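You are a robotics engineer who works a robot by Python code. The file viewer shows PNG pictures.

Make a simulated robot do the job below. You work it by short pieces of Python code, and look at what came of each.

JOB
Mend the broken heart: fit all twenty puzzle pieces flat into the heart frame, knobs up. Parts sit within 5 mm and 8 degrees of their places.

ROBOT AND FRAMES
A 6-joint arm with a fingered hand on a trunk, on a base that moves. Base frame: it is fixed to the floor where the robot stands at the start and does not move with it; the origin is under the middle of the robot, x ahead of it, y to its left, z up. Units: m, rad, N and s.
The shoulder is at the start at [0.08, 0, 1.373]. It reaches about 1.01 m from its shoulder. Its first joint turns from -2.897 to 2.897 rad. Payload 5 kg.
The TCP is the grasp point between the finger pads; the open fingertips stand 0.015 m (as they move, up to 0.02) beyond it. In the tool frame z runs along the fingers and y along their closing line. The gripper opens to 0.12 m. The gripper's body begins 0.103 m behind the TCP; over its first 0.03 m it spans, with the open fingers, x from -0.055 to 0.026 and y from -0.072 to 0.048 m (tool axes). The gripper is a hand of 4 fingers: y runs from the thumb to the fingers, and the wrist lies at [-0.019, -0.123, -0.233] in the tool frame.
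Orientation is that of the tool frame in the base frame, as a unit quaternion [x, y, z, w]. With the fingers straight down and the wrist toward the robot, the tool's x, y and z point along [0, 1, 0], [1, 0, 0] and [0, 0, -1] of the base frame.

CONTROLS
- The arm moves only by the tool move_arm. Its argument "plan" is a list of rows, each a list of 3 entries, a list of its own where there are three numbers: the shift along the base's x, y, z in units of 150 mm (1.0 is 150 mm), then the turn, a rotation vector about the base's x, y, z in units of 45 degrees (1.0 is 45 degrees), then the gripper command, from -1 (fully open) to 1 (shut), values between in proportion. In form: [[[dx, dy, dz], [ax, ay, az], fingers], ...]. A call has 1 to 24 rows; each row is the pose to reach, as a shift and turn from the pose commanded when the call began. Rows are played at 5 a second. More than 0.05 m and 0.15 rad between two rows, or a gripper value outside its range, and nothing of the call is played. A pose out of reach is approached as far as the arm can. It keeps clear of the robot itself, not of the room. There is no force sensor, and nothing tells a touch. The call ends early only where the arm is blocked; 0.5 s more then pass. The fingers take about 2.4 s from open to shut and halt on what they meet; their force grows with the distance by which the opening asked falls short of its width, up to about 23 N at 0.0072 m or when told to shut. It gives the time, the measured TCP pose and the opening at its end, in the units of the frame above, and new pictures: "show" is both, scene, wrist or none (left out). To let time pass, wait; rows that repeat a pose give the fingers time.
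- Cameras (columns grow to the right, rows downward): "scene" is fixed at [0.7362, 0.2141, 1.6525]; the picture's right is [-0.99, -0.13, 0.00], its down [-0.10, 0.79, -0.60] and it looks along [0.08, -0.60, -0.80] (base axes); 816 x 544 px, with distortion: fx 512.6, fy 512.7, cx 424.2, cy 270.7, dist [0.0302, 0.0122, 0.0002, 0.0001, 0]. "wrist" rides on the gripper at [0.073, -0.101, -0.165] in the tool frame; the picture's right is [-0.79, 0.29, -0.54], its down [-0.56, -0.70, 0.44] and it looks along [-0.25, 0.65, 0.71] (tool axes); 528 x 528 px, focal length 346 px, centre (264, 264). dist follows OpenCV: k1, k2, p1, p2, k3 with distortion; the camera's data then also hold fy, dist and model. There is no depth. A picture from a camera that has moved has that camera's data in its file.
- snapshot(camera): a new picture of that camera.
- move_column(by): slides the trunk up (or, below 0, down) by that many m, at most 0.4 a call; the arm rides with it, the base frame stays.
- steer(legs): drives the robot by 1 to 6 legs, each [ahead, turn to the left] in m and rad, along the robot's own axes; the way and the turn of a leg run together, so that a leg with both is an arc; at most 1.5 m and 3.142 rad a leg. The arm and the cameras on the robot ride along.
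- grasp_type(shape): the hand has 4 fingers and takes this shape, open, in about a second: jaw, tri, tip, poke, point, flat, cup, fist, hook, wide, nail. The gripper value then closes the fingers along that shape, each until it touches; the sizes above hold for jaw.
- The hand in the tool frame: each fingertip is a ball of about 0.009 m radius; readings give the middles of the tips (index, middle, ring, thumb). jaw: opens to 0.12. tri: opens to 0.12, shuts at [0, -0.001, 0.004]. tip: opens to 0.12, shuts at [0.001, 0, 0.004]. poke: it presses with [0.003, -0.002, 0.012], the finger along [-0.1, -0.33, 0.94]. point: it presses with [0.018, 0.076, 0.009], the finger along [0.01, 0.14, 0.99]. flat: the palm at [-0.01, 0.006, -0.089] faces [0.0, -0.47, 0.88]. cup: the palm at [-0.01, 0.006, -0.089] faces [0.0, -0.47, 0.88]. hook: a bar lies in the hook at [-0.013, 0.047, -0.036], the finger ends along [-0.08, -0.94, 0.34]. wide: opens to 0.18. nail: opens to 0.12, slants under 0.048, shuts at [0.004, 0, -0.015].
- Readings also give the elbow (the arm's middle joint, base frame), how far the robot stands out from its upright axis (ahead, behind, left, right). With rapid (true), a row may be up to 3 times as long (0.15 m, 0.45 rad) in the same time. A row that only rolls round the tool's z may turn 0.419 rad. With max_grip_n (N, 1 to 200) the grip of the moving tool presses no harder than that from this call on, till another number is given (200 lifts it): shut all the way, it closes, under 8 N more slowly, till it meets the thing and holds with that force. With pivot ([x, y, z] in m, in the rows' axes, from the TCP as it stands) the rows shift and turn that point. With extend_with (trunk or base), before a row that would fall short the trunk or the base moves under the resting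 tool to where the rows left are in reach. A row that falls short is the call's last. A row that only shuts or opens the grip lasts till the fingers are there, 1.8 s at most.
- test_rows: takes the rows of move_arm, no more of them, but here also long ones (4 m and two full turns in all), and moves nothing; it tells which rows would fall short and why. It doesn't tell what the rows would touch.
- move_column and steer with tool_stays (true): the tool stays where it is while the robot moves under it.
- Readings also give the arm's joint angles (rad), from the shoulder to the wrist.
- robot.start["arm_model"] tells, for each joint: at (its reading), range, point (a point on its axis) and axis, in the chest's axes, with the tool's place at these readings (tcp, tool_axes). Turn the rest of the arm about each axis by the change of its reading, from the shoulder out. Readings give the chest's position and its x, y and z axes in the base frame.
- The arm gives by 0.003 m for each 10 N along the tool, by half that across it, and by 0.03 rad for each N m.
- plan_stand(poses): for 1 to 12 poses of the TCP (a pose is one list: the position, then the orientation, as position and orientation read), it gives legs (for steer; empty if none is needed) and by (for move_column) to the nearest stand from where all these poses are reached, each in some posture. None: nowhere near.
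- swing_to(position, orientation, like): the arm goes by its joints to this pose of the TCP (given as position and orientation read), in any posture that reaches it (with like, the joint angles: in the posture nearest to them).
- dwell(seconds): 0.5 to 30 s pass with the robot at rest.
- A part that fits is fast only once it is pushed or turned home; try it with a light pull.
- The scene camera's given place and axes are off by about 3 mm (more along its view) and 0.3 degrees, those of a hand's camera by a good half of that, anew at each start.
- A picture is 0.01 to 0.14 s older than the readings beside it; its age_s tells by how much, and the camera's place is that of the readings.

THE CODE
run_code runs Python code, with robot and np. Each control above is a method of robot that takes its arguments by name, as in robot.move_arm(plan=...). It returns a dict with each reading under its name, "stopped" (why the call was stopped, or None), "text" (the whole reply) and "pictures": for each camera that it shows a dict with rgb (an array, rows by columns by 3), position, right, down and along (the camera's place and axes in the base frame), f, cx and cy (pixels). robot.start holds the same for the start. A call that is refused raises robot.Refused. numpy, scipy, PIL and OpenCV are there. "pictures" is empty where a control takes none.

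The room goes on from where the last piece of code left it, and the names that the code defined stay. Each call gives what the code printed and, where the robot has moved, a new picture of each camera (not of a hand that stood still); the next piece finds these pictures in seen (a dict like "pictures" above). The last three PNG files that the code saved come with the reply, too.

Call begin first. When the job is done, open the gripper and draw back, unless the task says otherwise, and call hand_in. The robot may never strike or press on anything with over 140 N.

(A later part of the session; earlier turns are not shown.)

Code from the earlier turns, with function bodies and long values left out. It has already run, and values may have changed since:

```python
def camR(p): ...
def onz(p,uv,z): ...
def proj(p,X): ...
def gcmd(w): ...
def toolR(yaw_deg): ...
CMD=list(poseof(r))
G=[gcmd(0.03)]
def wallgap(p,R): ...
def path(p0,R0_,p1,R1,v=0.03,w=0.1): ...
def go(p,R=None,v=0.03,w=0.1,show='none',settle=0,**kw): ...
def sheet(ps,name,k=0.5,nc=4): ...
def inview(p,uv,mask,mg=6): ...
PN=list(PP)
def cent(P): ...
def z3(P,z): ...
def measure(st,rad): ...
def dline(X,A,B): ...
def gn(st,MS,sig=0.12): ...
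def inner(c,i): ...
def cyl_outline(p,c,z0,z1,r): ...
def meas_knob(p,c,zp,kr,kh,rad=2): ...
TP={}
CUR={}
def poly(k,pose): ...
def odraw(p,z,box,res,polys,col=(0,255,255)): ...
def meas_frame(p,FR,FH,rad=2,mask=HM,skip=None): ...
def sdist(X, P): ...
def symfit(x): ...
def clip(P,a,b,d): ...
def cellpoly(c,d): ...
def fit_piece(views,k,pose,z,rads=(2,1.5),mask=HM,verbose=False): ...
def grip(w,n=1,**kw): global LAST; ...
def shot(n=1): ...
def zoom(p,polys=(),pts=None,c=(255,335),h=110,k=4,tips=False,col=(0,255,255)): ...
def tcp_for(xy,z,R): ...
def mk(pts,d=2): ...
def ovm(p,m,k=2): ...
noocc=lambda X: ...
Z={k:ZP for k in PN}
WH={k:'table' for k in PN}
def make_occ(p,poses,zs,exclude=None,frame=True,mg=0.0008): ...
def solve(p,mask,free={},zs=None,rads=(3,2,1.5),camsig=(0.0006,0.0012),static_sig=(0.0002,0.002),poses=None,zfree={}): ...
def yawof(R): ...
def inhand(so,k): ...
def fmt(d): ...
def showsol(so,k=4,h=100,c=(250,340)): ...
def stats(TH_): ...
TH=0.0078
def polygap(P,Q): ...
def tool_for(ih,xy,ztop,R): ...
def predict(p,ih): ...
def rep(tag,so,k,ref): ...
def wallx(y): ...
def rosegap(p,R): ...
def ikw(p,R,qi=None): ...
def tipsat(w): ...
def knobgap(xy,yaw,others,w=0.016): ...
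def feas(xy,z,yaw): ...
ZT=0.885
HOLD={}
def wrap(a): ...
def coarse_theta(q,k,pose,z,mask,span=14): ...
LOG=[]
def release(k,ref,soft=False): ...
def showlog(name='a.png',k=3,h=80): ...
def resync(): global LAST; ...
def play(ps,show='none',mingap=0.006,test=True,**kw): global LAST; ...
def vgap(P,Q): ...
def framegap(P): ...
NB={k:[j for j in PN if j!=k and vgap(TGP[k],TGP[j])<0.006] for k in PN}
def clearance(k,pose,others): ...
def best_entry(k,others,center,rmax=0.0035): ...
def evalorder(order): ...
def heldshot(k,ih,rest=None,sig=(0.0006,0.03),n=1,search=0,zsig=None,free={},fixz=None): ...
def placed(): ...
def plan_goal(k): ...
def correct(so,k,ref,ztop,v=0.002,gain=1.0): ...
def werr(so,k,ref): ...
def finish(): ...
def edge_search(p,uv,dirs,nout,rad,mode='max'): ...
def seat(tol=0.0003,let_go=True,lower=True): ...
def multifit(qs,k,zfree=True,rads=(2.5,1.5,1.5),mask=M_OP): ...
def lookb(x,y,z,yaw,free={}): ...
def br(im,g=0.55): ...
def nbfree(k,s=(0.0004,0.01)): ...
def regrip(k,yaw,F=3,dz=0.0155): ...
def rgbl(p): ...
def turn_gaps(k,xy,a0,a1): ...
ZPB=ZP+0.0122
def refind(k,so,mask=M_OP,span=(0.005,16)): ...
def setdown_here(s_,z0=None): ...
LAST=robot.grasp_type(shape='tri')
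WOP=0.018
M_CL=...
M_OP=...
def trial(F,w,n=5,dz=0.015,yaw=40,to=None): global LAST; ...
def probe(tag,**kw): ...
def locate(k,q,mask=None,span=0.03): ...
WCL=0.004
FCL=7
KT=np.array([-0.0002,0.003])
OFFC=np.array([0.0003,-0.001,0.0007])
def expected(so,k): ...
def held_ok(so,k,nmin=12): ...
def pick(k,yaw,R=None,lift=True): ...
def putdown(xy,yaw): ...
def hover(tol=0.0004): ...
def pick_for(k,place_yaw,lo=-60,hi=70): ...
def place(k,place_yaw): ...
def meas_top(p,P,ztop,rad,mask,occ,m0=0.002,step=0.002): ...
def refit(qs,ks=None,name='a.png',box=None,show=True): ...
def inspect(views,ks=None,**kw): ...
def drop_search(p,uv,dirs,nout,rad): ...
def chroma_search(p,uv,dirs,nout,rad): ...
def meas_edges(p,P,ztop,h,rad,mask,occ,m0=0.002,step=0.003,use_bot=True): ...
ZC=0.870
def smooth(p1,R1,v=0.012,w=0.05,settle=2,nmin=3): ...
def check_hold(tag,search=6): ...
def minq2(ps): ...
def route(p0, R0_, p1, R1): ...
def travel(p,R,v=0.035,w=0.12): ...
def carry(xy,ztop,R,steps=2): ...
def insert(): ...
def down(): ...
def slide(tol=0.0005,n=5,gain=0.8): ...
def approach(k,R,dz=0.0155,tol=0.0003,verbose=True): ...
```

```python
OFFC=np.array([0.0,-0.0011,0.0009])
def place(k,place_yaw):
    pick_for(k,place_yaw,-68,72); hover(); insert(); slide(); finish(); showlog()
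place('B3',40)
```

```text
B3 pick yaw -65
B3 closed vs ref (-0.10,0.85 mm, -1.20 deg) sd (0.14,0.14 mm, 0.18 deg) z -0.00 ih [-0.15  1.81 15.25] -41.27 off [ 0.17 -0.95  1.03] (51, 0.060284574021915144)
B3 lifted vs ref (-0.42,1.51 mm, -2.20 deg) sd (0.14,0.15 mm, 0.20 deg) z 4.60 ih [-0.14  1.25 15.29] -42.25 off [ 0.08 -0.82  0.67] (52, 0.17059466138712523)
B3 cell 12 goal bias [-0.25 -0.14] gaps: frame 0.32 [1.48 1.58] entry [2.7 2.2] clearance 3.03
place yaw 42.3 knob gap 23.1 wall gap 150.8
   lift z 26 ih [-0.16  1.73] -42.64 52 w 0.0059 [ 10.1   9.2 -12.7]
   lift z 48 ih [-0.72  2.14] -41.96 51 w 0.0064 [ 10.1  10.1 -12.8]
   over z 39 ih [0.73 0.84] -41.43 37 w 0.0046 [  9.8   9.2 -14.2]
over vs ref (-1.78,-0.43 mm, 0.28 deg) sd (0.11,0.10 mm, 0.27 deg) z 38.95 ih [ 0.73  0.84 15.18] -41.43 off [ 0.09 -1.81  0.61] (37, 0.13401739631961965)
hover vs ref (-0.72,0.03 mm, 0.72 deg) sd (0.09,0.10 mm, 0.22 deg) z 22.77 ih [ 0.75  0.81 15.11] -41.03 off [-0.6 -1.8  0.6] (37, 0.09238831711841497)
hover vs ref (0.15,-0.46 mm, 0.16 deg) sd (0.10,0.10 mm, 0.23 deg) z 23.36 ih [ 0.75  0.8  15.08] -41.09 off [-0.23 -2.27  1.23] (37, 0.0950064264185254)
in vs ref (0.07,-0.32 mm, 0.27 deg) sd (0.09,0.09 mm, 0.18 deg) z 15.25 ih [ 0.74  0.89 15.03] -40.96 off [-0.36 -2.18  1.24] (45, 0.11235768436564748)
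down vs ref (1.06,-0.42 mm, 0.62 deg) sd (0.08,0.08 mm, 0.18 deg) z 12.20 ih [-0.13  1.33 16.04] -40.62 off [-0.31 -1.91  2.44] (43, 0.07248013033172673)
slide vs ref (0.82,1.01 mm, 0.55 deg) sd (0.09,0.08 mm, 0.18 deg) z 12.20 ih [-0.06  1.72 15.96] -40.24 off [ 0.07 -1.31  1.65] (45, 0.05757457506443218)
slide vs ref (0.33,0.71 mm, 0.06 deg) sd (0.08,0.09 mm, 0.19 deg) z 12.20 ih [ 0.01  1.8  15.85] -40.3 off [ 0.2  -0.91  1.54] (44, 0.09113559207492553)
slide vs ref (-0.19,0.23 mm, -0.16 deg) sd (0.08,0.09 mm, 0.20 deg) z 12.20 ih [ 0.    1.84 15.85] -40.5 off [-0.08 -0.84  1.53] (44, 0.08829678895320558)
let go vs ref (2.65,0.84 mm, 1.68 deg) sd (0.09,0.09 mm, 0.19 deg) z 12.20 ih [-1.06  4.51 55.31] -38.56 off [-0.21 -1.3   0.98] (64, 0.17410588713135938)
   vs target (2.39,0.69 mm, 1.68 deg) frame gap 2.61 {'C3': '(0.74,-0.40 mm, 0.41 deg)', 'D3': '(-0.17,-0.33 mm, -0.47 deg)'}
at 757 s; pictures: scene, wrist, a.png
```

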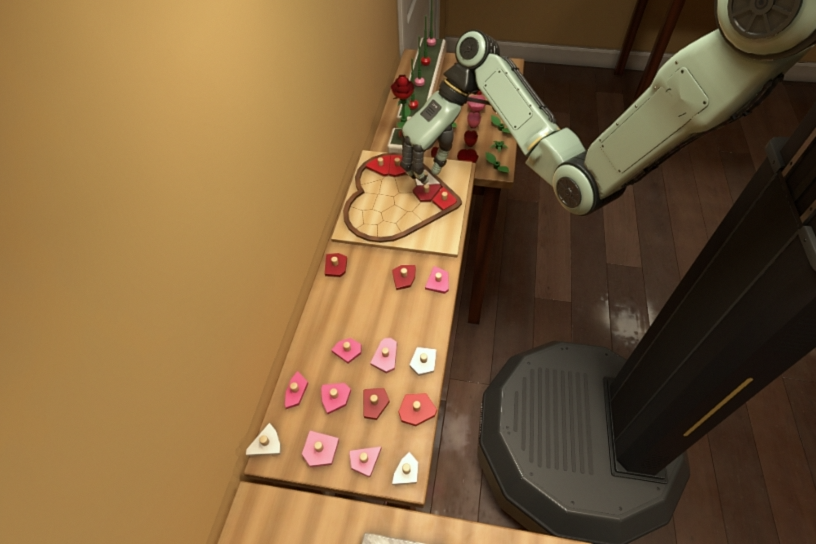

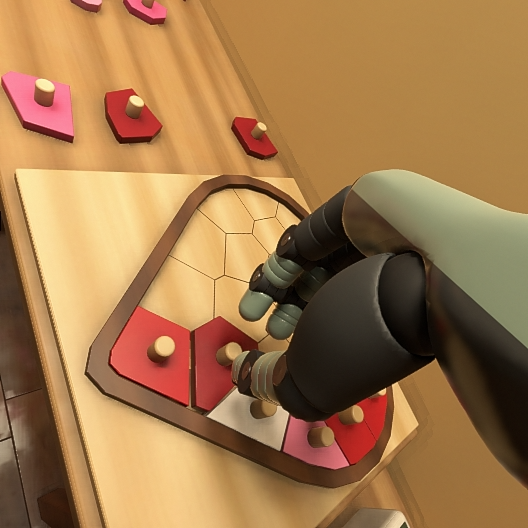

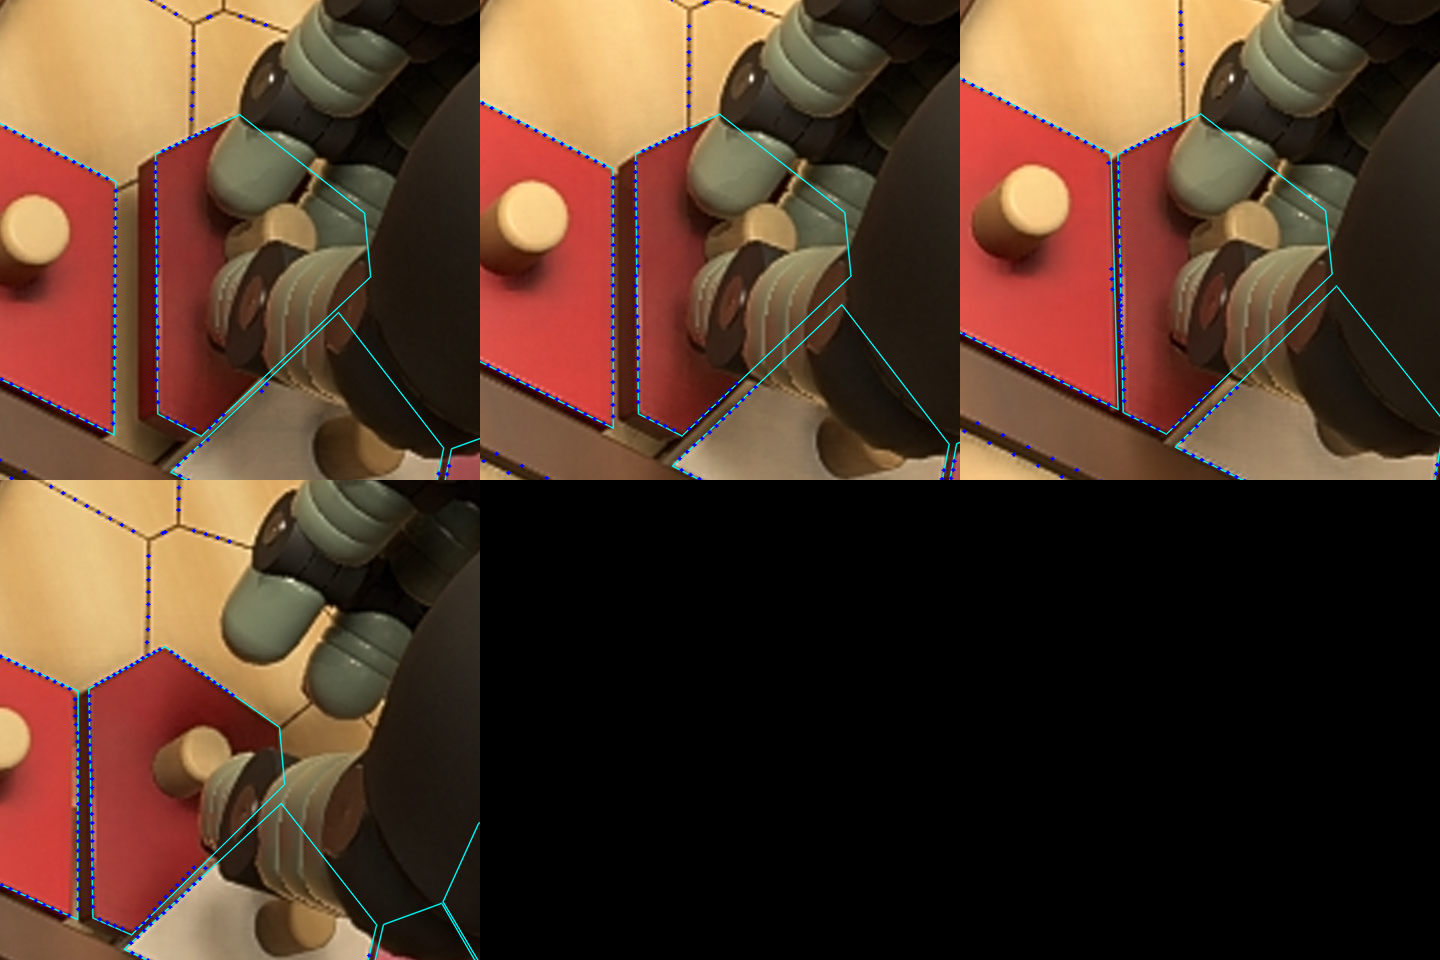

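```python
def finish(retry=2):
    k=HOLD['k'];goal=HOLD['goal'];so=HOLD['so']; yaw=np.degrees(yawof(CMD[1]))
    CUR[k]=so['poses'][k];Z[k]=ZPB;WH[k]='board'
    grip(0.010,3); go(CMD[0]+[0,0,0.016],v=0.003,settle=1); grip(WOP,1); go(CMD[0]+[0,0,0.024],v=0.012,settle=3); HOLD.clear()
    nb={j:(0.0003,0.008) for j in NB[k] if WH[j]=='board'}
    s4=solve(shot(2),M_OP,{k:(0.001,0.03),**nb}); rep('let go',s4,k,goal); LOG.append(s4)
    CUR[k]=s4['poses'][k]; print('   vs target',fmt(CUR[k]-TP[k]),'frame gap %.2f'%(framegap(poly(k,CUR[k]))*1e3),{j:fmt(s4['poses'][j]-CUR[j]) for j in nb if j in s4['info']})
    if werr(s4,k,goal)>0.0013 and retry: adjust(k,yaw,goal,retry-1)
def adjust(k,yaw,goal=None,retry=1,**kw):
    assert knobgap(CUR[k][:2],yaw,[CUR[j][:2] for j in placed() if j!=k],WOP)>0.0015
    pick(k,yaw,lift=False); HOLD['goal']=plan_goal(k)[0] if goal is None else goal
    slide(**kw); finish(retry)
adjust('B3',30); showlog()
```

```text
B3 closed vs ref (1.41,1.21 mm, 0.29 deg) sd (0.08,0.08 mm, 0.21 deg) z 12.20 ih [-0.42  4.91 15.17] -27.82 off [-0.2  -1.35  1.54] (43, 0.05639071785278147)
B3 cell 12 goal bias [-0.25 -0.14] gaps: frame 0.32 [1.48 1.58] entry [2.7 2.2] clearance 3.03
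slide vs ref (-0.01,-0.22 mm, 1.06 deg) sd (0.08,0.09 mm, 0.18 deg) z 12.20 ih [-0.46  4.58 15.53] -26.94 off [-0.11 -1.5   1.91] (44, 0.0707691273924933)
slide vs ref (-0.06,-0.07 mm, 1.03 deg) sd (0.08,0.13 mm, 0.21 deg) z 12.20 ih [-0.29  4.59 15.52] -25.95 off [-0.11 -1.67  1.9 ] (35, 0.048475453272963515)
slide vs ref (-0.09,-0.33 mm, 0.99 deg) sd (0.08,0.13 mm, 0.20 deg) z 12.20 ih [-0.37  4.48 15.53] -25.18 off [-0.13 -1.84  1.91] (34, 0.034247183922378466)
slide vs ref (-0.04,-0.41 mm, 0.86 deg) sd (0.08,0.13 mm, 0.21 deg) z 12.20 ih [-0.36  4.44 15.51] -24.81 off [-0.1  -2.18  1.89] (34, 0.07122816635605501)
slide vs ref (0.07,-0.05 mm, 0.83 deg) sd (0.08,0.13 mm, 0.21 deg) z 12.20 ih [-0.35  4.56 15.74] -23.85 off [-0.14 -2.17  2.12] (34, 0.040308236390971704)
let go vs ref (-0.75,0.01 mm, 1.48 deg) sd (0.08,0.12 mm, 0.22 deg) z 12.20 ih [-0.96  3.7  55.07] -23.23 off [-0.52 -1.2   1.45] (53, 0.0697489179966905)
   vs target (-1.00,-0.13 mm, 1.48 deg) frame gap -0.40 {'C3': '(0.19,0.15 mm, -0.10 deg)', 'D3': '(-0.04,-0.32 mm, -0.17 deg)'}
B3 closed vs ref (0.06,-0.57 mm, -0.33 deg) sd (0.09,0.15 mm, 0.22 deg) z 12.20 ih [-0.72  3.03 15.15] -23.55 off [-0.71 -1.72  1.97] (34, 0.050694730960779914)
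slide vs ref (-0.17,0.26 mm, 0.11 deg) sd (0.10,0.17 mm, 0.21 deg) z 12.20 ih [-1.04  2.62 15.13] -23.58 off [-0.59 -0.99  1.94] (32, 0.04706634705205269)
let go vs ref (-0.10,3.03 mm, -0.32 deg) sd (0.08,0.11 mm, 0.23 deg) z 12.20 ih [ 1.81  3.59 54.27] -24.05 off [-0.37 -1.22  1.08] (58, 0.1507692208298295)
   vs target (-0.35,2.88 mm, -0.32 deg) frame gap 2.30 {'C3': '(0.02,0.09 mm, -0.20 deg)', 'D3': '(-0.03,-0.29 mm, -0.18 deg)'}
at 789 s; pictures: scene, wrist, a.png
```

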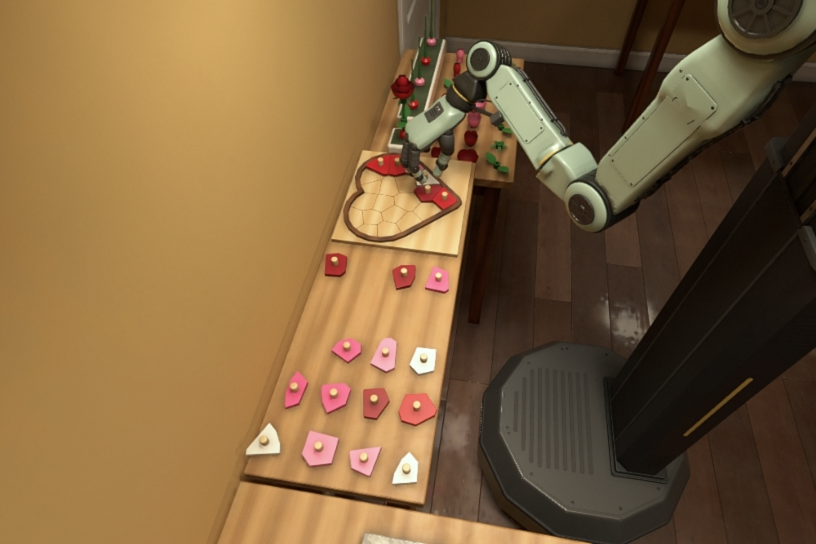

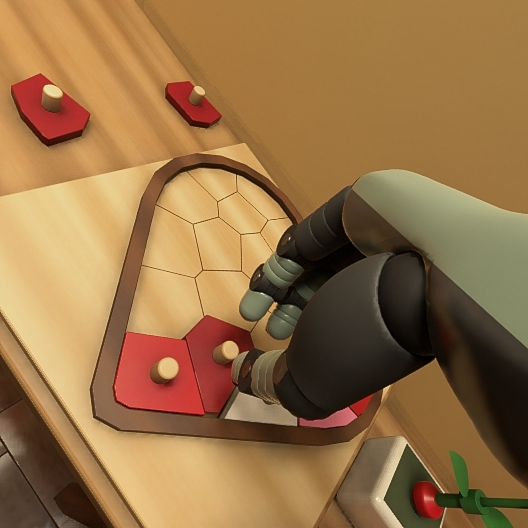

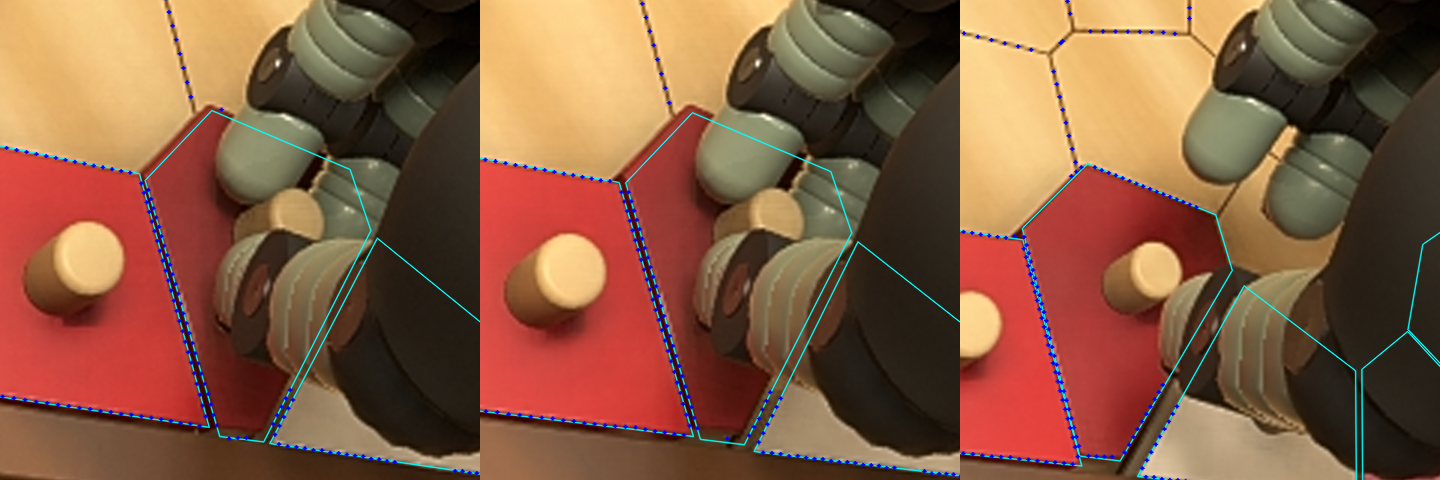

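```python
def meas_top(p,P,ztop,rad,mask,occ,m0=0.002,step=0.002):
    n=len(P);Xs=[];Ds=[];Es=[]
    for i in range(n):
        a,b=P[i],P[(i+1)%n]; L=np.linalg.norm(b-a)
        if L<0.0035: continue
        ts=np.array([0.5]) if L<2*m0+0.002 else np.linspace(m0/L,1-m0/L,int((L-2*m0)/step)+2)
        Xs.append(a+np.outer(ts,b-a)); Ds.append(np.tile((b-a)/L,(len(ts),1))); Es+=[i]*len(ts)
    X=z3(np.vstack(Xs),ztop);D=z3(np.vstack(Ds),0);N=np.c_[D[:,1],-D[:,0],D[:,2]];E=np.array(Es)
    fr=((X-p['position'])@camR(p))[:,2]>0.05
    X,D,N,E=X[fr],D[fr],N[fr],E[fr]
    if not len(X): return np.zeros((0,4))
    uv=proj(p,X); vis=inview(p,uv,mask)
    if not vis.any(): return np.zeros((0,4))
    d=proj(p,X+D*0.001)-uv; nn=np.c_[-d[:,1],d[:,0]]; nn/=np.linalg.norm(nn,axis=1,keepdims=True)
    nn*=np.sign(((proj(p,X+N*0.001)-uv)*nn).sum(1))[:,None]
    side=((proj(p,X-[0,0,TH])-uv)*nn).sum(1); vis&=~occ(X)&inview(p,uv-nn*2,mask); out=[]
    Y=X[:,:2]+N[:,:2]*0.004; across=np.zeros(len(X),bool); c=cent(P); over=np.zeros(len(X),bool)
    if ztop<ZPB+0.006:
        for j in placed():
            if 0.012<np.linalg.norm(CUR[j][:2]-c)<0.085: across|=sdist(Y,poly(j,CUR[j]))<0
    else:
        Y=onz(p,uv+nn*1.5,ZPB)[:,:2]
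        for j in placed():
            if 0.012<np.linalg.norm(CUR[j][:2]-c)<0.085: over|=sdist(Y,poly(j,CUR[j]))<0.001
        over&=side<1.8
    for fn,sel in ((drop_search,(side>1.8)|across),(chroma_search,(side<=1.8)&~across&~over),(edge_search,over)):
        sel=sel&vis
        if sel.any():
            sh_=nn[sel]*(np.clip(side[sel],0,2)*(0.0 if fn is drop_search else 0.35))[:,None]
            m,ok,b=fn(p,uv[sel]+sh_,d[sel],nn[sel],rad)
            if fn is edge_search: ok&=b>1.0
            out.append(np.c_[E[sel],m-sh_,np.zeros(len(m))][ok])
    return np.vstack(out) if out else np.zeros((0,4))
def pick(k,yaw,R=None,lift=True,dz=0.0156):
    R=toolR(yaw) if R is None else R
    s0=approach(k,R,dz=dz,tol=0.0007,verbose=False); CUR[k]=s0['poses'][k]; ih=inhand(s0,k)
    grip(WCL,8,max_grip_n=FCL)
    s1=heldshot(k,ih,search=8,sig=(0.0015,0.03),fixz=Z[k],free=nbfree(k) if WH[k]=='board' else {}); rep(k+' closed',s1,k,CUR[k])
    HOLD.clear(); HOLD.update(k=k,ih=s1['ih'],so=s1); LOG[:]=[s1]; held_ok(s1,k)
    if lift:
        go(CMD[0]+[0,0,0.005],v=0.0025,settle=2)
        s2=heldshot(k,s1['ih'],search=6,sig=(0.001,0.03)); rep(k+' lifted',s2,k,CUR[k]); held_ok(s2,k); HOLD['ih']=s2['ih']; HOLD['so']=s2; WH[k]='hand'
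k='B3'; pick(k,35,lift=False,dz=0.017); HOLD['goal']=goal=plan_goal(k)[0]; slide(tol=0.0007)
CUR[k]=HOLD['so']['poses'][k]; MU=M_OP|M_CL
def peek(tag):
    s_=solve(shot(2),MU,{k:(0.001,0.03)}); rep(tag,s_,k,goal); CUR[k]=s_['poses'][k]; LOG.append(s_); print('     ',np.round(np.array(LAST['fingertips'])[[0,1,3]].ravel()*1e3,1))
grip(0.010,3); peek('opened 10')
go(CMD[0]+[0,0,0.004],v=0.002,settle=2); peek('up 4')
grip(WOP,2); peek('opened 18')
go(CMD[0]+[0,0,0.03],v=0.006,settle=3); peek('up'); HOLD.clear(); showlog()
```

```text
B3 closed vs ref (1.37,1.38 mm, 2.07 deg) sd (0.09,0.08 mm, 0.17 deg) z 12.20 ih [ 0.29  4.31 17.53] -32.55 off [-0.3  -1.23  1.13] (47, 0.04324950875296617)
B3 cell 12 goal bias [-0.25 -0.14] gaps: frame 0.32 [1.48 1.58] entry [2.7 2.2] clearance 3.03
slide vs ref (0.78,1.00 mm, 1.40 deg) sd (0.08,0.08 mm, 0.19 deg) z 12.20 ih [ 0.7   4.67 17.36] -31.58 off [ 0.34 -1.06  0.95] (47, 0.06605277753989348)
slide vs ref (-0.13,-0.39 mm, -0.15 deg) sd (0.08,0.10 mm, 0.20 deg) z 12.20 ih [ 0.61  4.76 17.24] -31.76 off [-0.09 -1.61  0.83] (47, 0.08071851718435222)
opened 10 vs ref (-0.36,0.08 mm, 0.09 deg) sd (0.08,0.10 mm, 0.20 deg) z 12.20 ih [ 1.06  5.   17.06] -31.55 off [-0.29 -1.65  0.65] (42, 0.06425178776984977)
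      [ 11.3  15.7   4.7 -11.9  12.7   5.1   0.1 -13.4   2.8]
up 4 vs ref (-0.62,0.60 mm, -0.01 deg) sd (0.09,0.09 mm, 0.19 deg) z 12.20 ih [ 0.89  4.51 21.01] -31.67 off [-0.24 -0.74  0.61] (43, 0.06104478416041337)
      [ 10.4  14.    4.7 -12.5  14.6   5.3  -0.8 -14.4   4.3]
opened 18 vs ref (-0.63,0.60 mm, -0.05 deg) sd (0.09,0.09 mm, 0.21 deg) z 12.20 ih [ 0.96  4.54 20.98] -31.69 off [-0.24 -0.81  0.58] (43, 0.06758864709172432)
      [ 10.9  17.9   4.8 -12.4  18.1   4.8   0.  -19.2   3.5]
up vs ref (-0.62,0.54 mm, -0.02 deg) sd (0.09,0.09 mm, 0.21 deg) z 12.20 ih [ 2.02  4.14 50.89] -31.68 off [ 0.48 -1.69  0.48] (58, 0.0981537443289441)
      [ 10.9  17.9   4.8 -12.4  18.1   4.8   0.  -19.2   3.5]
at 804 s; pictures: scene, wrist, a.png
```

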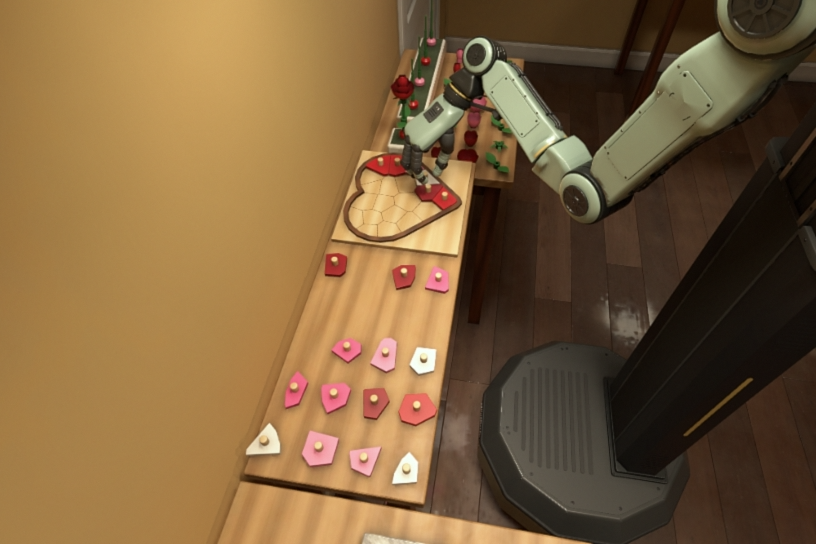

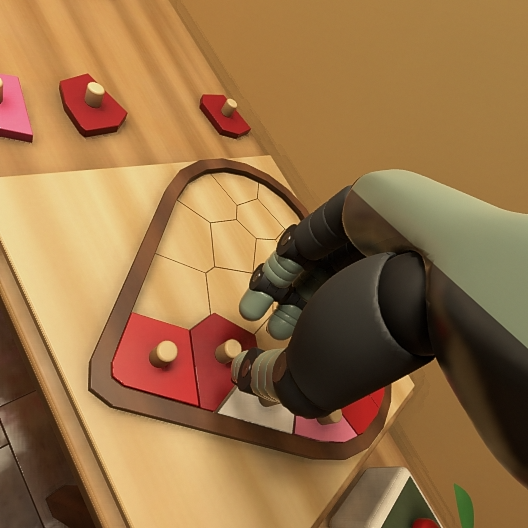

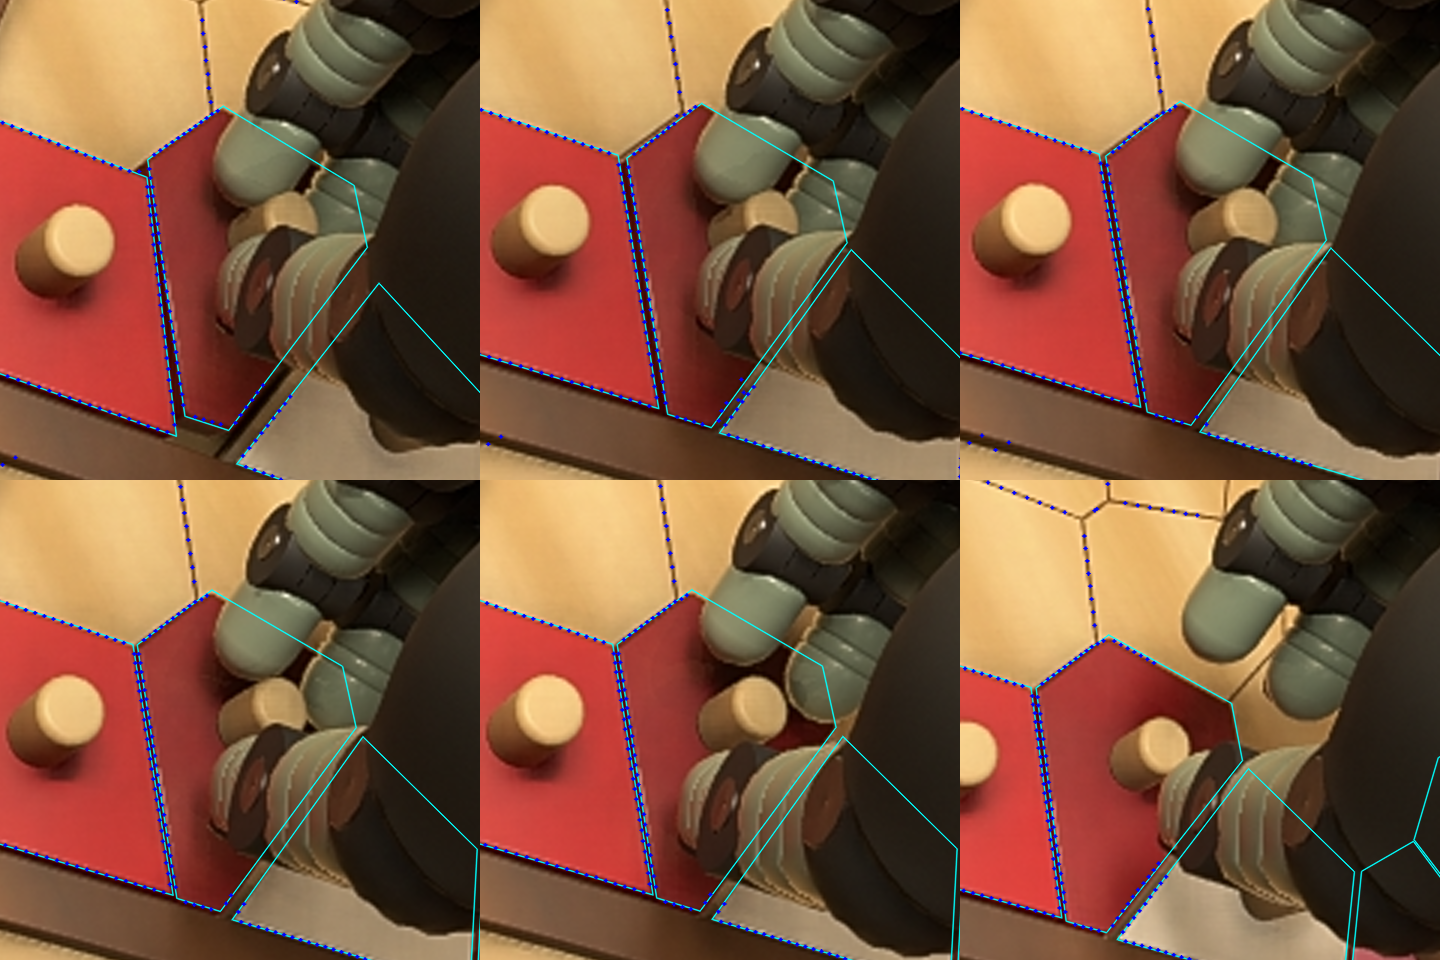

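```python
def letgo():
    G[0]=gcmd(WOP); p0=CMD[0].copy()
    play([(p0+[0,0,z],CMD[1]) for z in (0.0008,0.0014,0.0018,0.002,0.002)])
def finish(retry=1,lim=0.0015):
    k=HOLD['k'];goal=HOLD['goal'];so=HOLD['so']; yaw=np.degrees(yawof(CMD[1]))
    CUR[k]=so['poses'][k];Z[k]=ZPB;WH[k]='board'
    letgo(); go(CMD[0]+[0,0,0.038],v=0.008,settle=3); HOLD.clear()
    nb={j:(0.0003,0.008) for j in NB[k] if WH[j]=='board'}
    s4=solve(shot(2),M_OP,{k:(0.001,0.03),**nb}); rep('let go',s4,k,goal); LOG.append(s4)
    CUR[k]=s4['poses'][k]; print('   vs target',fmt(CUR[k]-TP[k]),'frame gap %.2f'%(framegap(poly(k,CUR[k]))*1e3),{j:fmt(s4['poses'][j]-CUR[j]) for j in nb if j in s4['info']})
    if werr(s4,k,goal)>lim and retry: adjust(k,yaw,goal,retry-1)
def adjust(k,yaw,goal=None,retry=0,**kw):
    assert knobgap(CUR[k][:2],yaw,[CUR[j][:2] for j in placed() if j!=k],WOP)>0.0015
    pick(k,yaw,lift=False,dz=0.017); HOLD['goal']=plan_goal(k)[0] if goal is None else goal
    slide(**kw); finish(retry)
place('B0',-62)
```

```text
B0 pick yaw 68
B0 closed vs ref (-0.58,-0.33 mm, -4.01 deg) sd (0.12,0.13 mm, 0.21 deg) z -0.00 ih [ 0.28  2.57 15.62] 58.21 off [-0.83 -1.37  0.63] (45, 0.09717705269907052)
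B0 lifted vs ref (0.47,-0.13 mm, -4.20 deg) sd (0.12,0.12 mm, 0.20 deg) z 4.94 ih [ 0.29  2.52 15.61] 58.05 off [ 0.24 -1.15  0.55] (49, 0.10210929574609219)
B0 cell 10 goal bias [-0.4 -0. ] gaps: frame 0.33 [0.74 1.1 ] entry [3.3 1.2] clearance 1.51
place yaw -58.1 knob gap 19.3 wall gap 178.0
   lift z 27 ih [0.17 2.09] 59.82 37 w 0.0065 [ 12.7  10.9 -10. ]
   lift z 48 ih [0.2  2.06] 59.85 35 w 0.0065 [ 12.7  10.9 -10. ]
   over z 40 ih [-0.02  2.09] 61.33 28 w 0.0068 [ 13.2  10.2 -10. ]
over vs ref (0.09,-0.18 mm, 2.93 deg) sd (0.11,0.09 mm, 0.31 deg) z 39.64 ih [-0.02  2.09 15.55] 61.33 off [ 0.23 -1.02  1.32] (28, 0.04241712095414112)
hover vs ref (-0.11,0.15 mm, 0.18 deg) sd (0.10,0.09 mm, 0.31 deg) z 22.26 ih [-0.03  2.13 15.53] 61.38 off [ 0.11 -0.84  0.87] (29, 0.05008582845497135)
in vs ref (-0.40,0.77 mm, 0.41 deg) sd (0.10,0.09 mm, 0.32 deg) z 15.64 ih [-0.18  1.48 15.53] 61.58 off [ 0.26 -0.71  1.3 ] (27, 0.06793427832914659)
down vs ref (-1.35,0.30 mm, 0.26 deg) sd (0.10,0.09 mm, 0.30 deg) z 12.20 ih [-0.26  1.69 15.63] 61.45 off [-0.73 -0.98  1.6 ] (26, 0.0683329639686375)
slide vs ref (0.91,0.50 mm, -0.31 deg) sd (0.10,0.09 mm, 0.32 deg) z 12.20 ih [-0.21  1.67 15.73] 61.37 off [ 0.05 -0.61  1.7 ] (27, 0.06163501158622936)
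slide vs ref (0.28,0.13 mm, 0.54 deg) sd (0.10,0.09 mm, 0.30 deg) z 12.20 ih [-0.04  2.09 15.8 ] 61.73 off [-0.21 -0.31  1.77] (29, 0.05596032868136758)
let go vs ref (0.61,0.03 mm, 1.67 deg) sd (0.09,0.09 mm, 0.31 deg) z 12.20 ih [ 1.27  2.21 54.87] 62.83 off [-1.22 -0.72  0.84] (39, 0.09010508305111291)
   vs target (0.21,0.03 mm, 1.67 deg) frame gap 0.02 {'B3': '(-0.15,-0.11 mm, 0.10 deg)'}
at 841 s; pictures: scene, wrist, a.png
```

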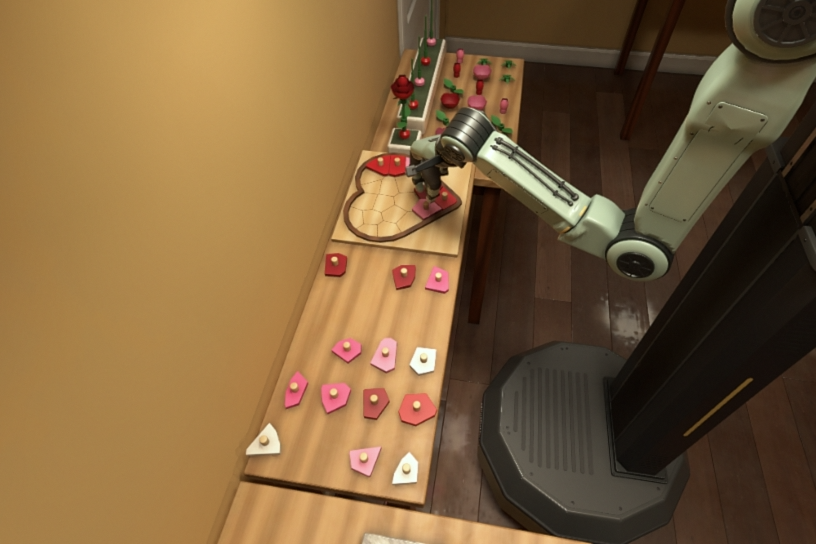

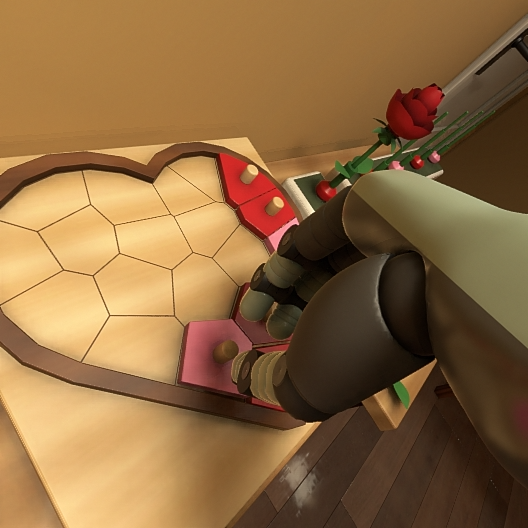

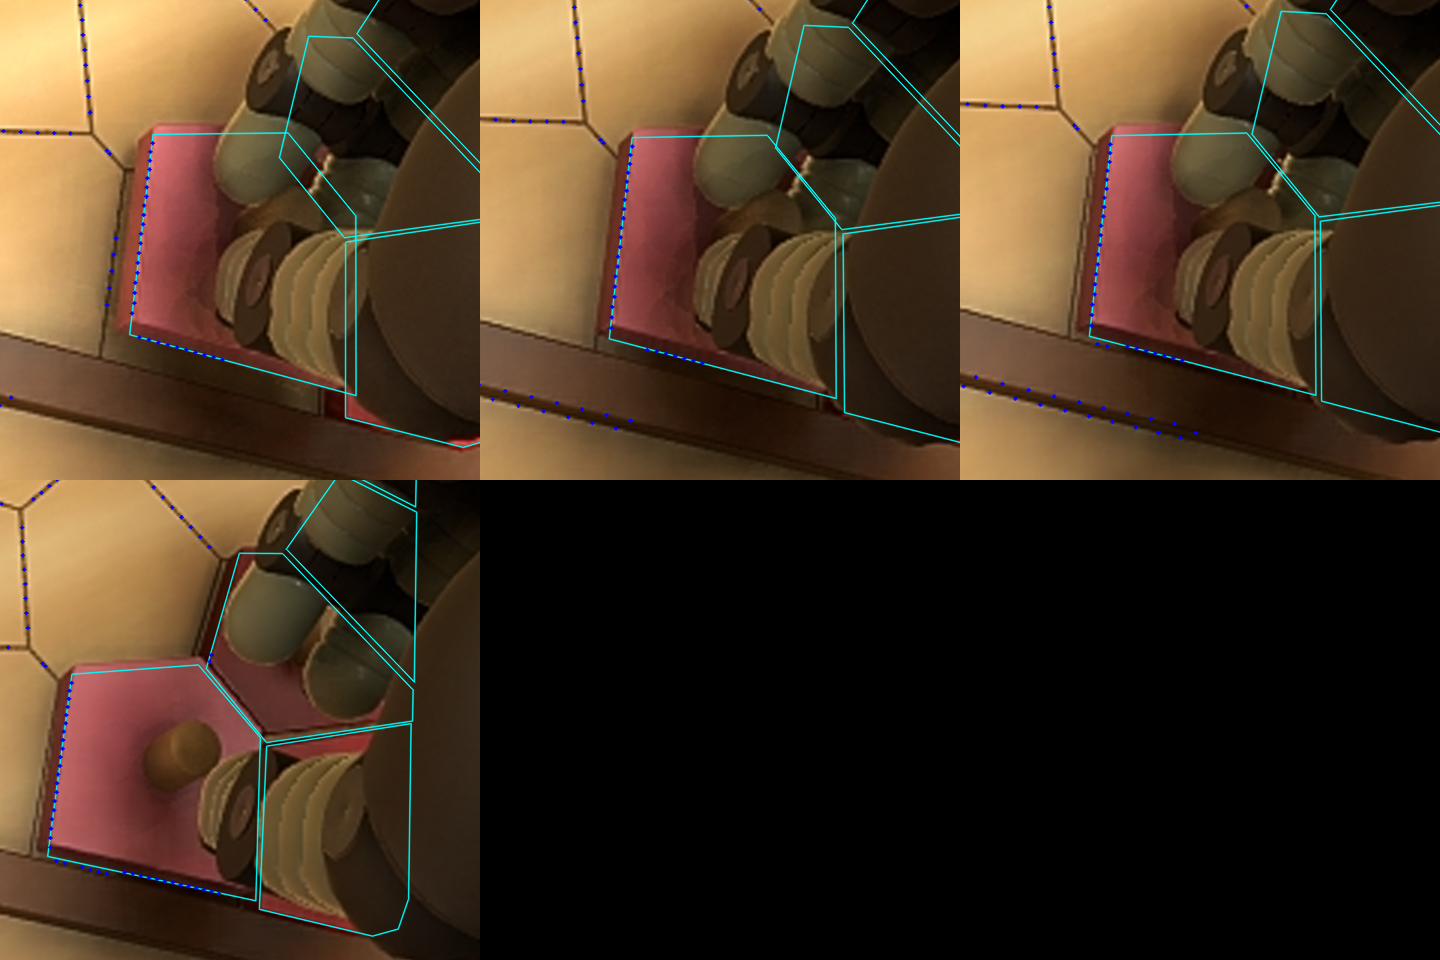

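```python
print(CMD[0],np.degrees(yawof(CMD[1])),ZT,ZC)
print({k:np.round(TP[k],4) for k in PN})
print(CUR['B0']-TP['B0'])
qs=[]
for x,y,z,yaw in [(TP['B0'][0],TP['B0'][1],0.885,-20),(TP['B0'][0],TP['B0'][1],0.885,12)]:
    travel([x,y,z],toolR(yaw)); qs.append(shot(2))
res=[]
for q in qs:
    so=solve(q,M_OP,{'B0':(0.003,0.05)})
    s2=refind('B0',so)
    print(fmt(so['poses']['B0']-TP['B0']),so['info']['B0'],fmt(s2['poses']['B0']-TP['B0']),s2['info']['B0'])
    res.append(s2)
c=TP['B0']; box=(c[0]-0.05,c[0]+0.05,c[1]-0.05,c[1]+0.05)
sheet([odraw(s['q'],ZPB,box,0.00015,[poly('B0',s['poses']['B0'])]) for s in res],'a.png',1,2)
```

```text
[ 0.8295 -0.585   0.8739] -60.98495509879692 0.885 0.87
{'A0': array([ 0.9797, -0.6801,  0.    ]), 'A1': array([ 0.9849, -0.5476,  0.    ]), 'A2': array([ 0.9593, -0.7179,  0.    ]), 'A3': array([ 0.8809, -0.7206,  0.    ]), 'A4': array([ 0.8902, -0.6683,  0.    ]), 'B0': array([ 0.8304, -0.5874,  0.    ]), 'B1': array([ 0.9079, -0.5195,  0.    ]), 'B2': array([ 0.9492, -0.553 ,  0.    ]), 'B3': array([ 0.8355, -0.6425,  0.    ]), 'B4': array([ 0.9188, -0.7225,  0.    ]), 'C0': array([ 0.9668, -0.6464,  0.    ]), 'C1': array([ 0.9319, -0.6001,  0.    ]), 'C2': array([ 0.9284, -0.6538,  0.    ]), 'C3': array([ 0.7948, -0.6231,  0.    ]), 'C4': array([ 0.9744, -0.5981,  0.    ]), 'D0': array([ 0.9495, -0.513 ,  0.    ]), 'D1': array([ 0.8797, -0.6125,  0.    ]), 'D2': array([ 0.9038, -0.568 ,  0.    ]), 'D3': array([ 0.8471, -0.683 ,  0.    ]), 'D4': array([ 0.866 , -0.5491,  0.    ])}
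[0.0002 0.     0.0291]
(1.66,-1.62 mm, 0.93 deg) (70, 0.08516780189049186) (1.65,-1.58 mm, 0.88 deg) (70, 0.07711353218312957)
(-1.35,1.22 mm, 0.75 deg) (58, 0.15580674355446245) (1.70,-1.49 mm, 1.01 deg) (68, 0.13743975968926075)
at 845 s; pictures: scene, wrist, a.png
```

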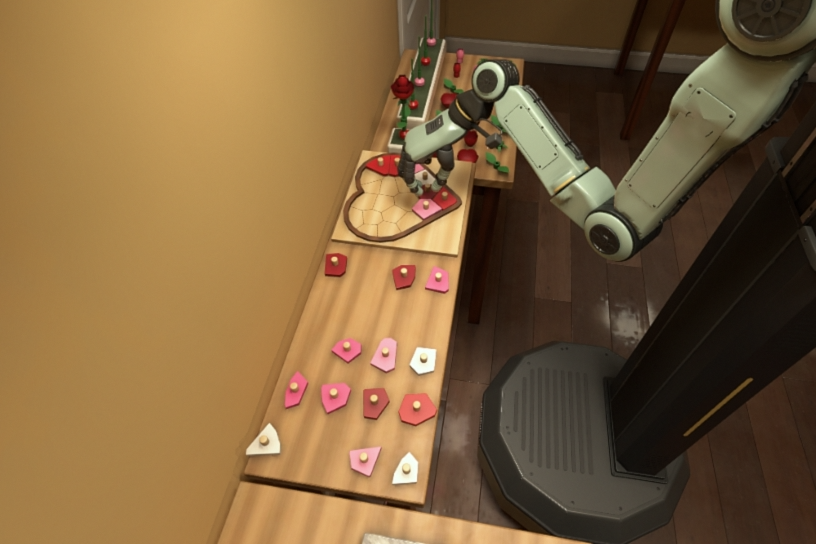

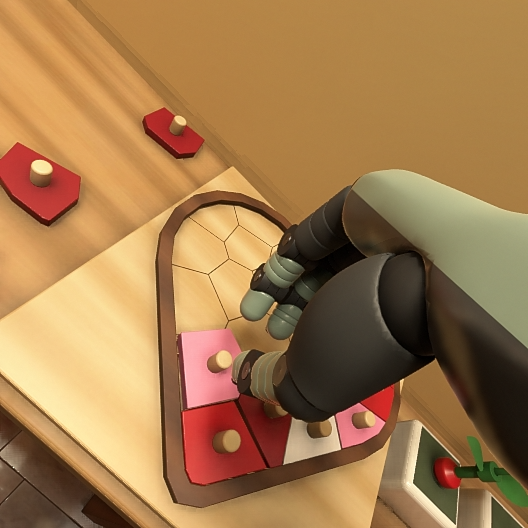

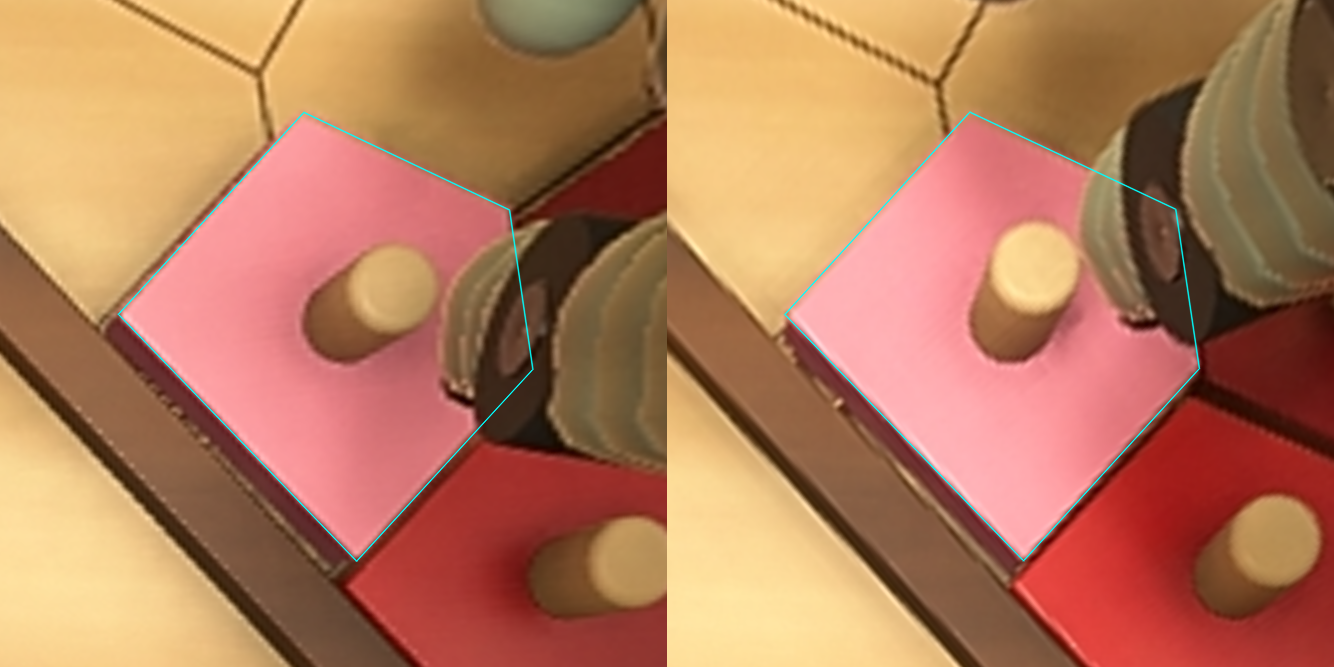

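```python
CUR['B0']=np.mean([s['poses']['B0'] for s in res],0)
for yw in range(-30,50,10): print(yw, round(knobgap(CUR['B0'][:2],yw,[CUR[j][:2] for j in placed() if j!='B0'],WOP)*1e3,1),end='; ')
print()
adjust('B0',10); showlog()
```

```text
-30 20.2; -20 22.7; -10 25.5; 0 21.2; 10 17.3; 20 14.0; 30 11.6; 40 10.4; 
B0 closed vs ref (-0.70,1.55 mm, 2.26 deg) sd (0.08,0.08 mm, 0.20 deg) z 12.20 ih [ 1.31  2.4  17.33] -6.44 off [-0.67 -0.89  0.55] (45, 0.04293911664016159)
B0 cell 10 goal bias [-0.4 -0. ] gaps: frame 0.33 [0.74 1.1 ] entry [3.3 1.2] clearance 1.51
slide vs ref (0.57,-0.48 mm, 2.41 deg) sd (0.08,0.08 mm, 0.20 deg) z 12.20 ih [ 1.26  2.63 17.46] -4.01 off [-0.4  -1.37  0.68] (44, 0.04737595504622667)
slide vs ref (0.21,0.81 mm, 0.74 deg) sd (0.09,0.08 mm, 0.20 deg) z 12.20 ih [ 1.35  2.61 17.29] -3.99 off [-0.27 -0.58  0.5 ] (44, 0.05332377709134058)
slide vs ref (0.39,-0.20 mm, 1.29 deg) sd (0.08,0.08 mm, 0.20 deg) z 12.20 ih [ 1.32  2.64 17.4 ] -2.94 off [ 0.04 -0.92  0.62] (44, 0.0324296821851229)
slide vs ref (-0.46,0.16 mm, -0.24 deg) sd (0.08,0.08 mm, 0.19 deg) z 12.20 ih [ 1.3   2.66 17.86] -3.23 off [-0.52 -0.71  1.08] (45, 0.03917284418649032)
let go vs ref (-0.74,0.57 mm, -0.17 deg) sd (0.07,0.07 mm, 0.19 deg) z 12.20 ih [ 2.04  1.77 57.3 ] -3.19 off [-0.29 -1.05  0.52] (67, 0.0974733789112954)
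   vs target (-1.14,0.56 mm, -0.17 deg) frame gap -0.67 {'B3': '(0.71,-0.45 mm, 0.39 deg)', 'C3': '(-0.41,0.13 mm, -0.22 deg)'}
at 859 s; pictures: scene, wrist, a.png
```

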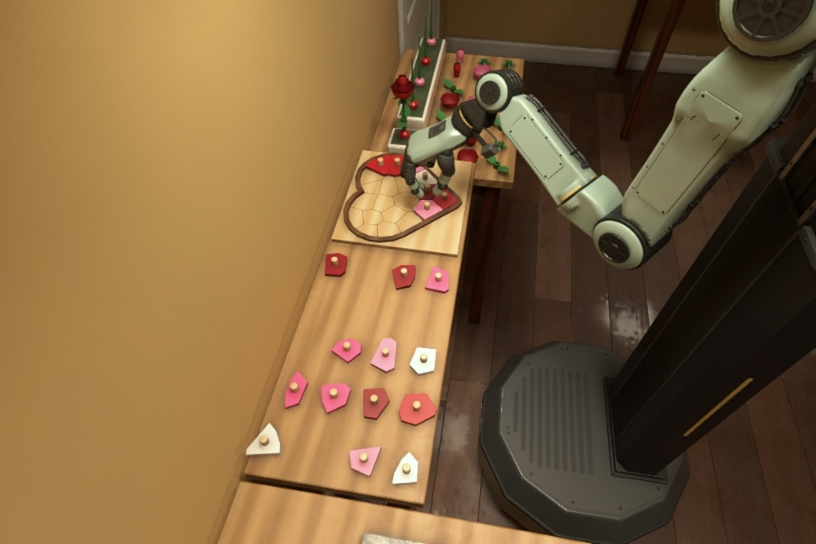

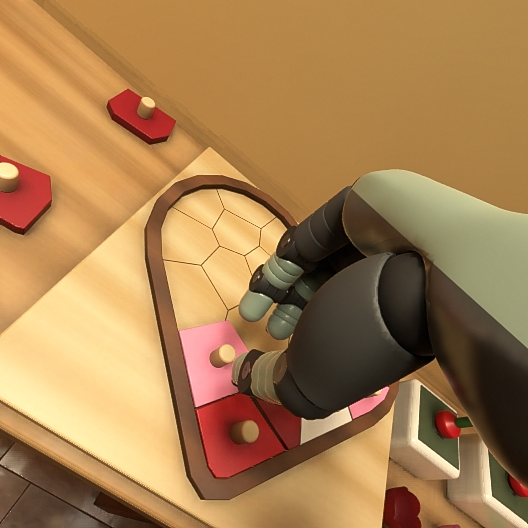

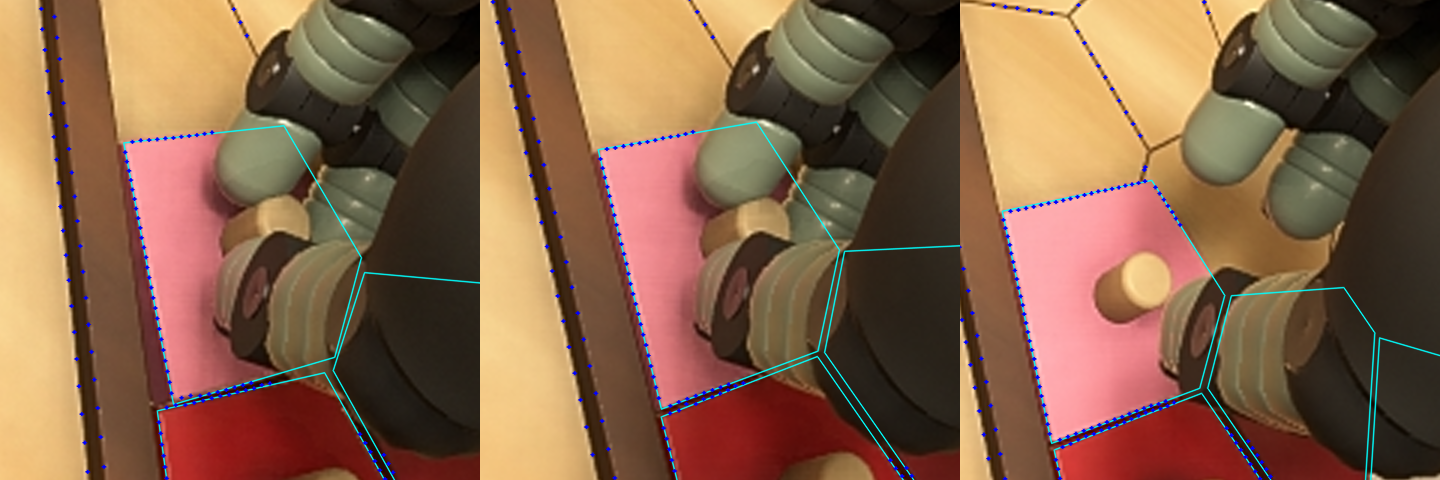

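```python
qs=inspect([(0.86,-0.62,0.885,10),(0.87,-0.60,0.885,-25),(0.90,-0.66,0.885,15),(0.85,-0.60,0.885,45)])
```

```text
A2 cell 20 vs target (0.38,-0.86 mm, 0.49 deg) moved (0.11,-0.05 mm, 0.15 deg) n 87 med 0.06 dz 0.03 frame -0.56
A3 cell 15 vs target (0.75,-1.15 mm, -0.11 deg) moved (0.04,-0.34 mm, -0.10 deg) n 165 med 0.07 dz 0.04 frame -0.27
B0 cell 10 vs target (-1.08,0.26 mm, 0.02 deg) moved (0.06,-0.30 mm, 0.19 deg) n 347 med 0.21 dz -0.33 frame -0.34
B3 cell 12 vs target (0.27,-1.59 mm, -0.79 deg) moved (1.14,-1.98 mm, -0.76 deg) n 321 med 0.18 dz -0.85 frame -0.31
B4 cell 16 vs target (0.70,-0.50 mm, 0.56 deg) moved (0.39,0.21 mm, -0.29 deg) n 98 med 0.11 dz -0.68 frame -0.02
C3 cell 11 vs target (-0.89,0.08 mm, 0.12 deg) moved (-0.26,-0.15 mm, -0.27 deg) n 313 med 0.13 dz 0.09 frame -0.25
D3 cell 13 vs target (-0.26,-0.87 mm, 0.07 deg) moved (0.07,-0.19 mm, -0.27 deg) n 249 med 0.10 dz 0.08 frame -0.22
at 868 s; pictures: scene, wrist, a.png
```

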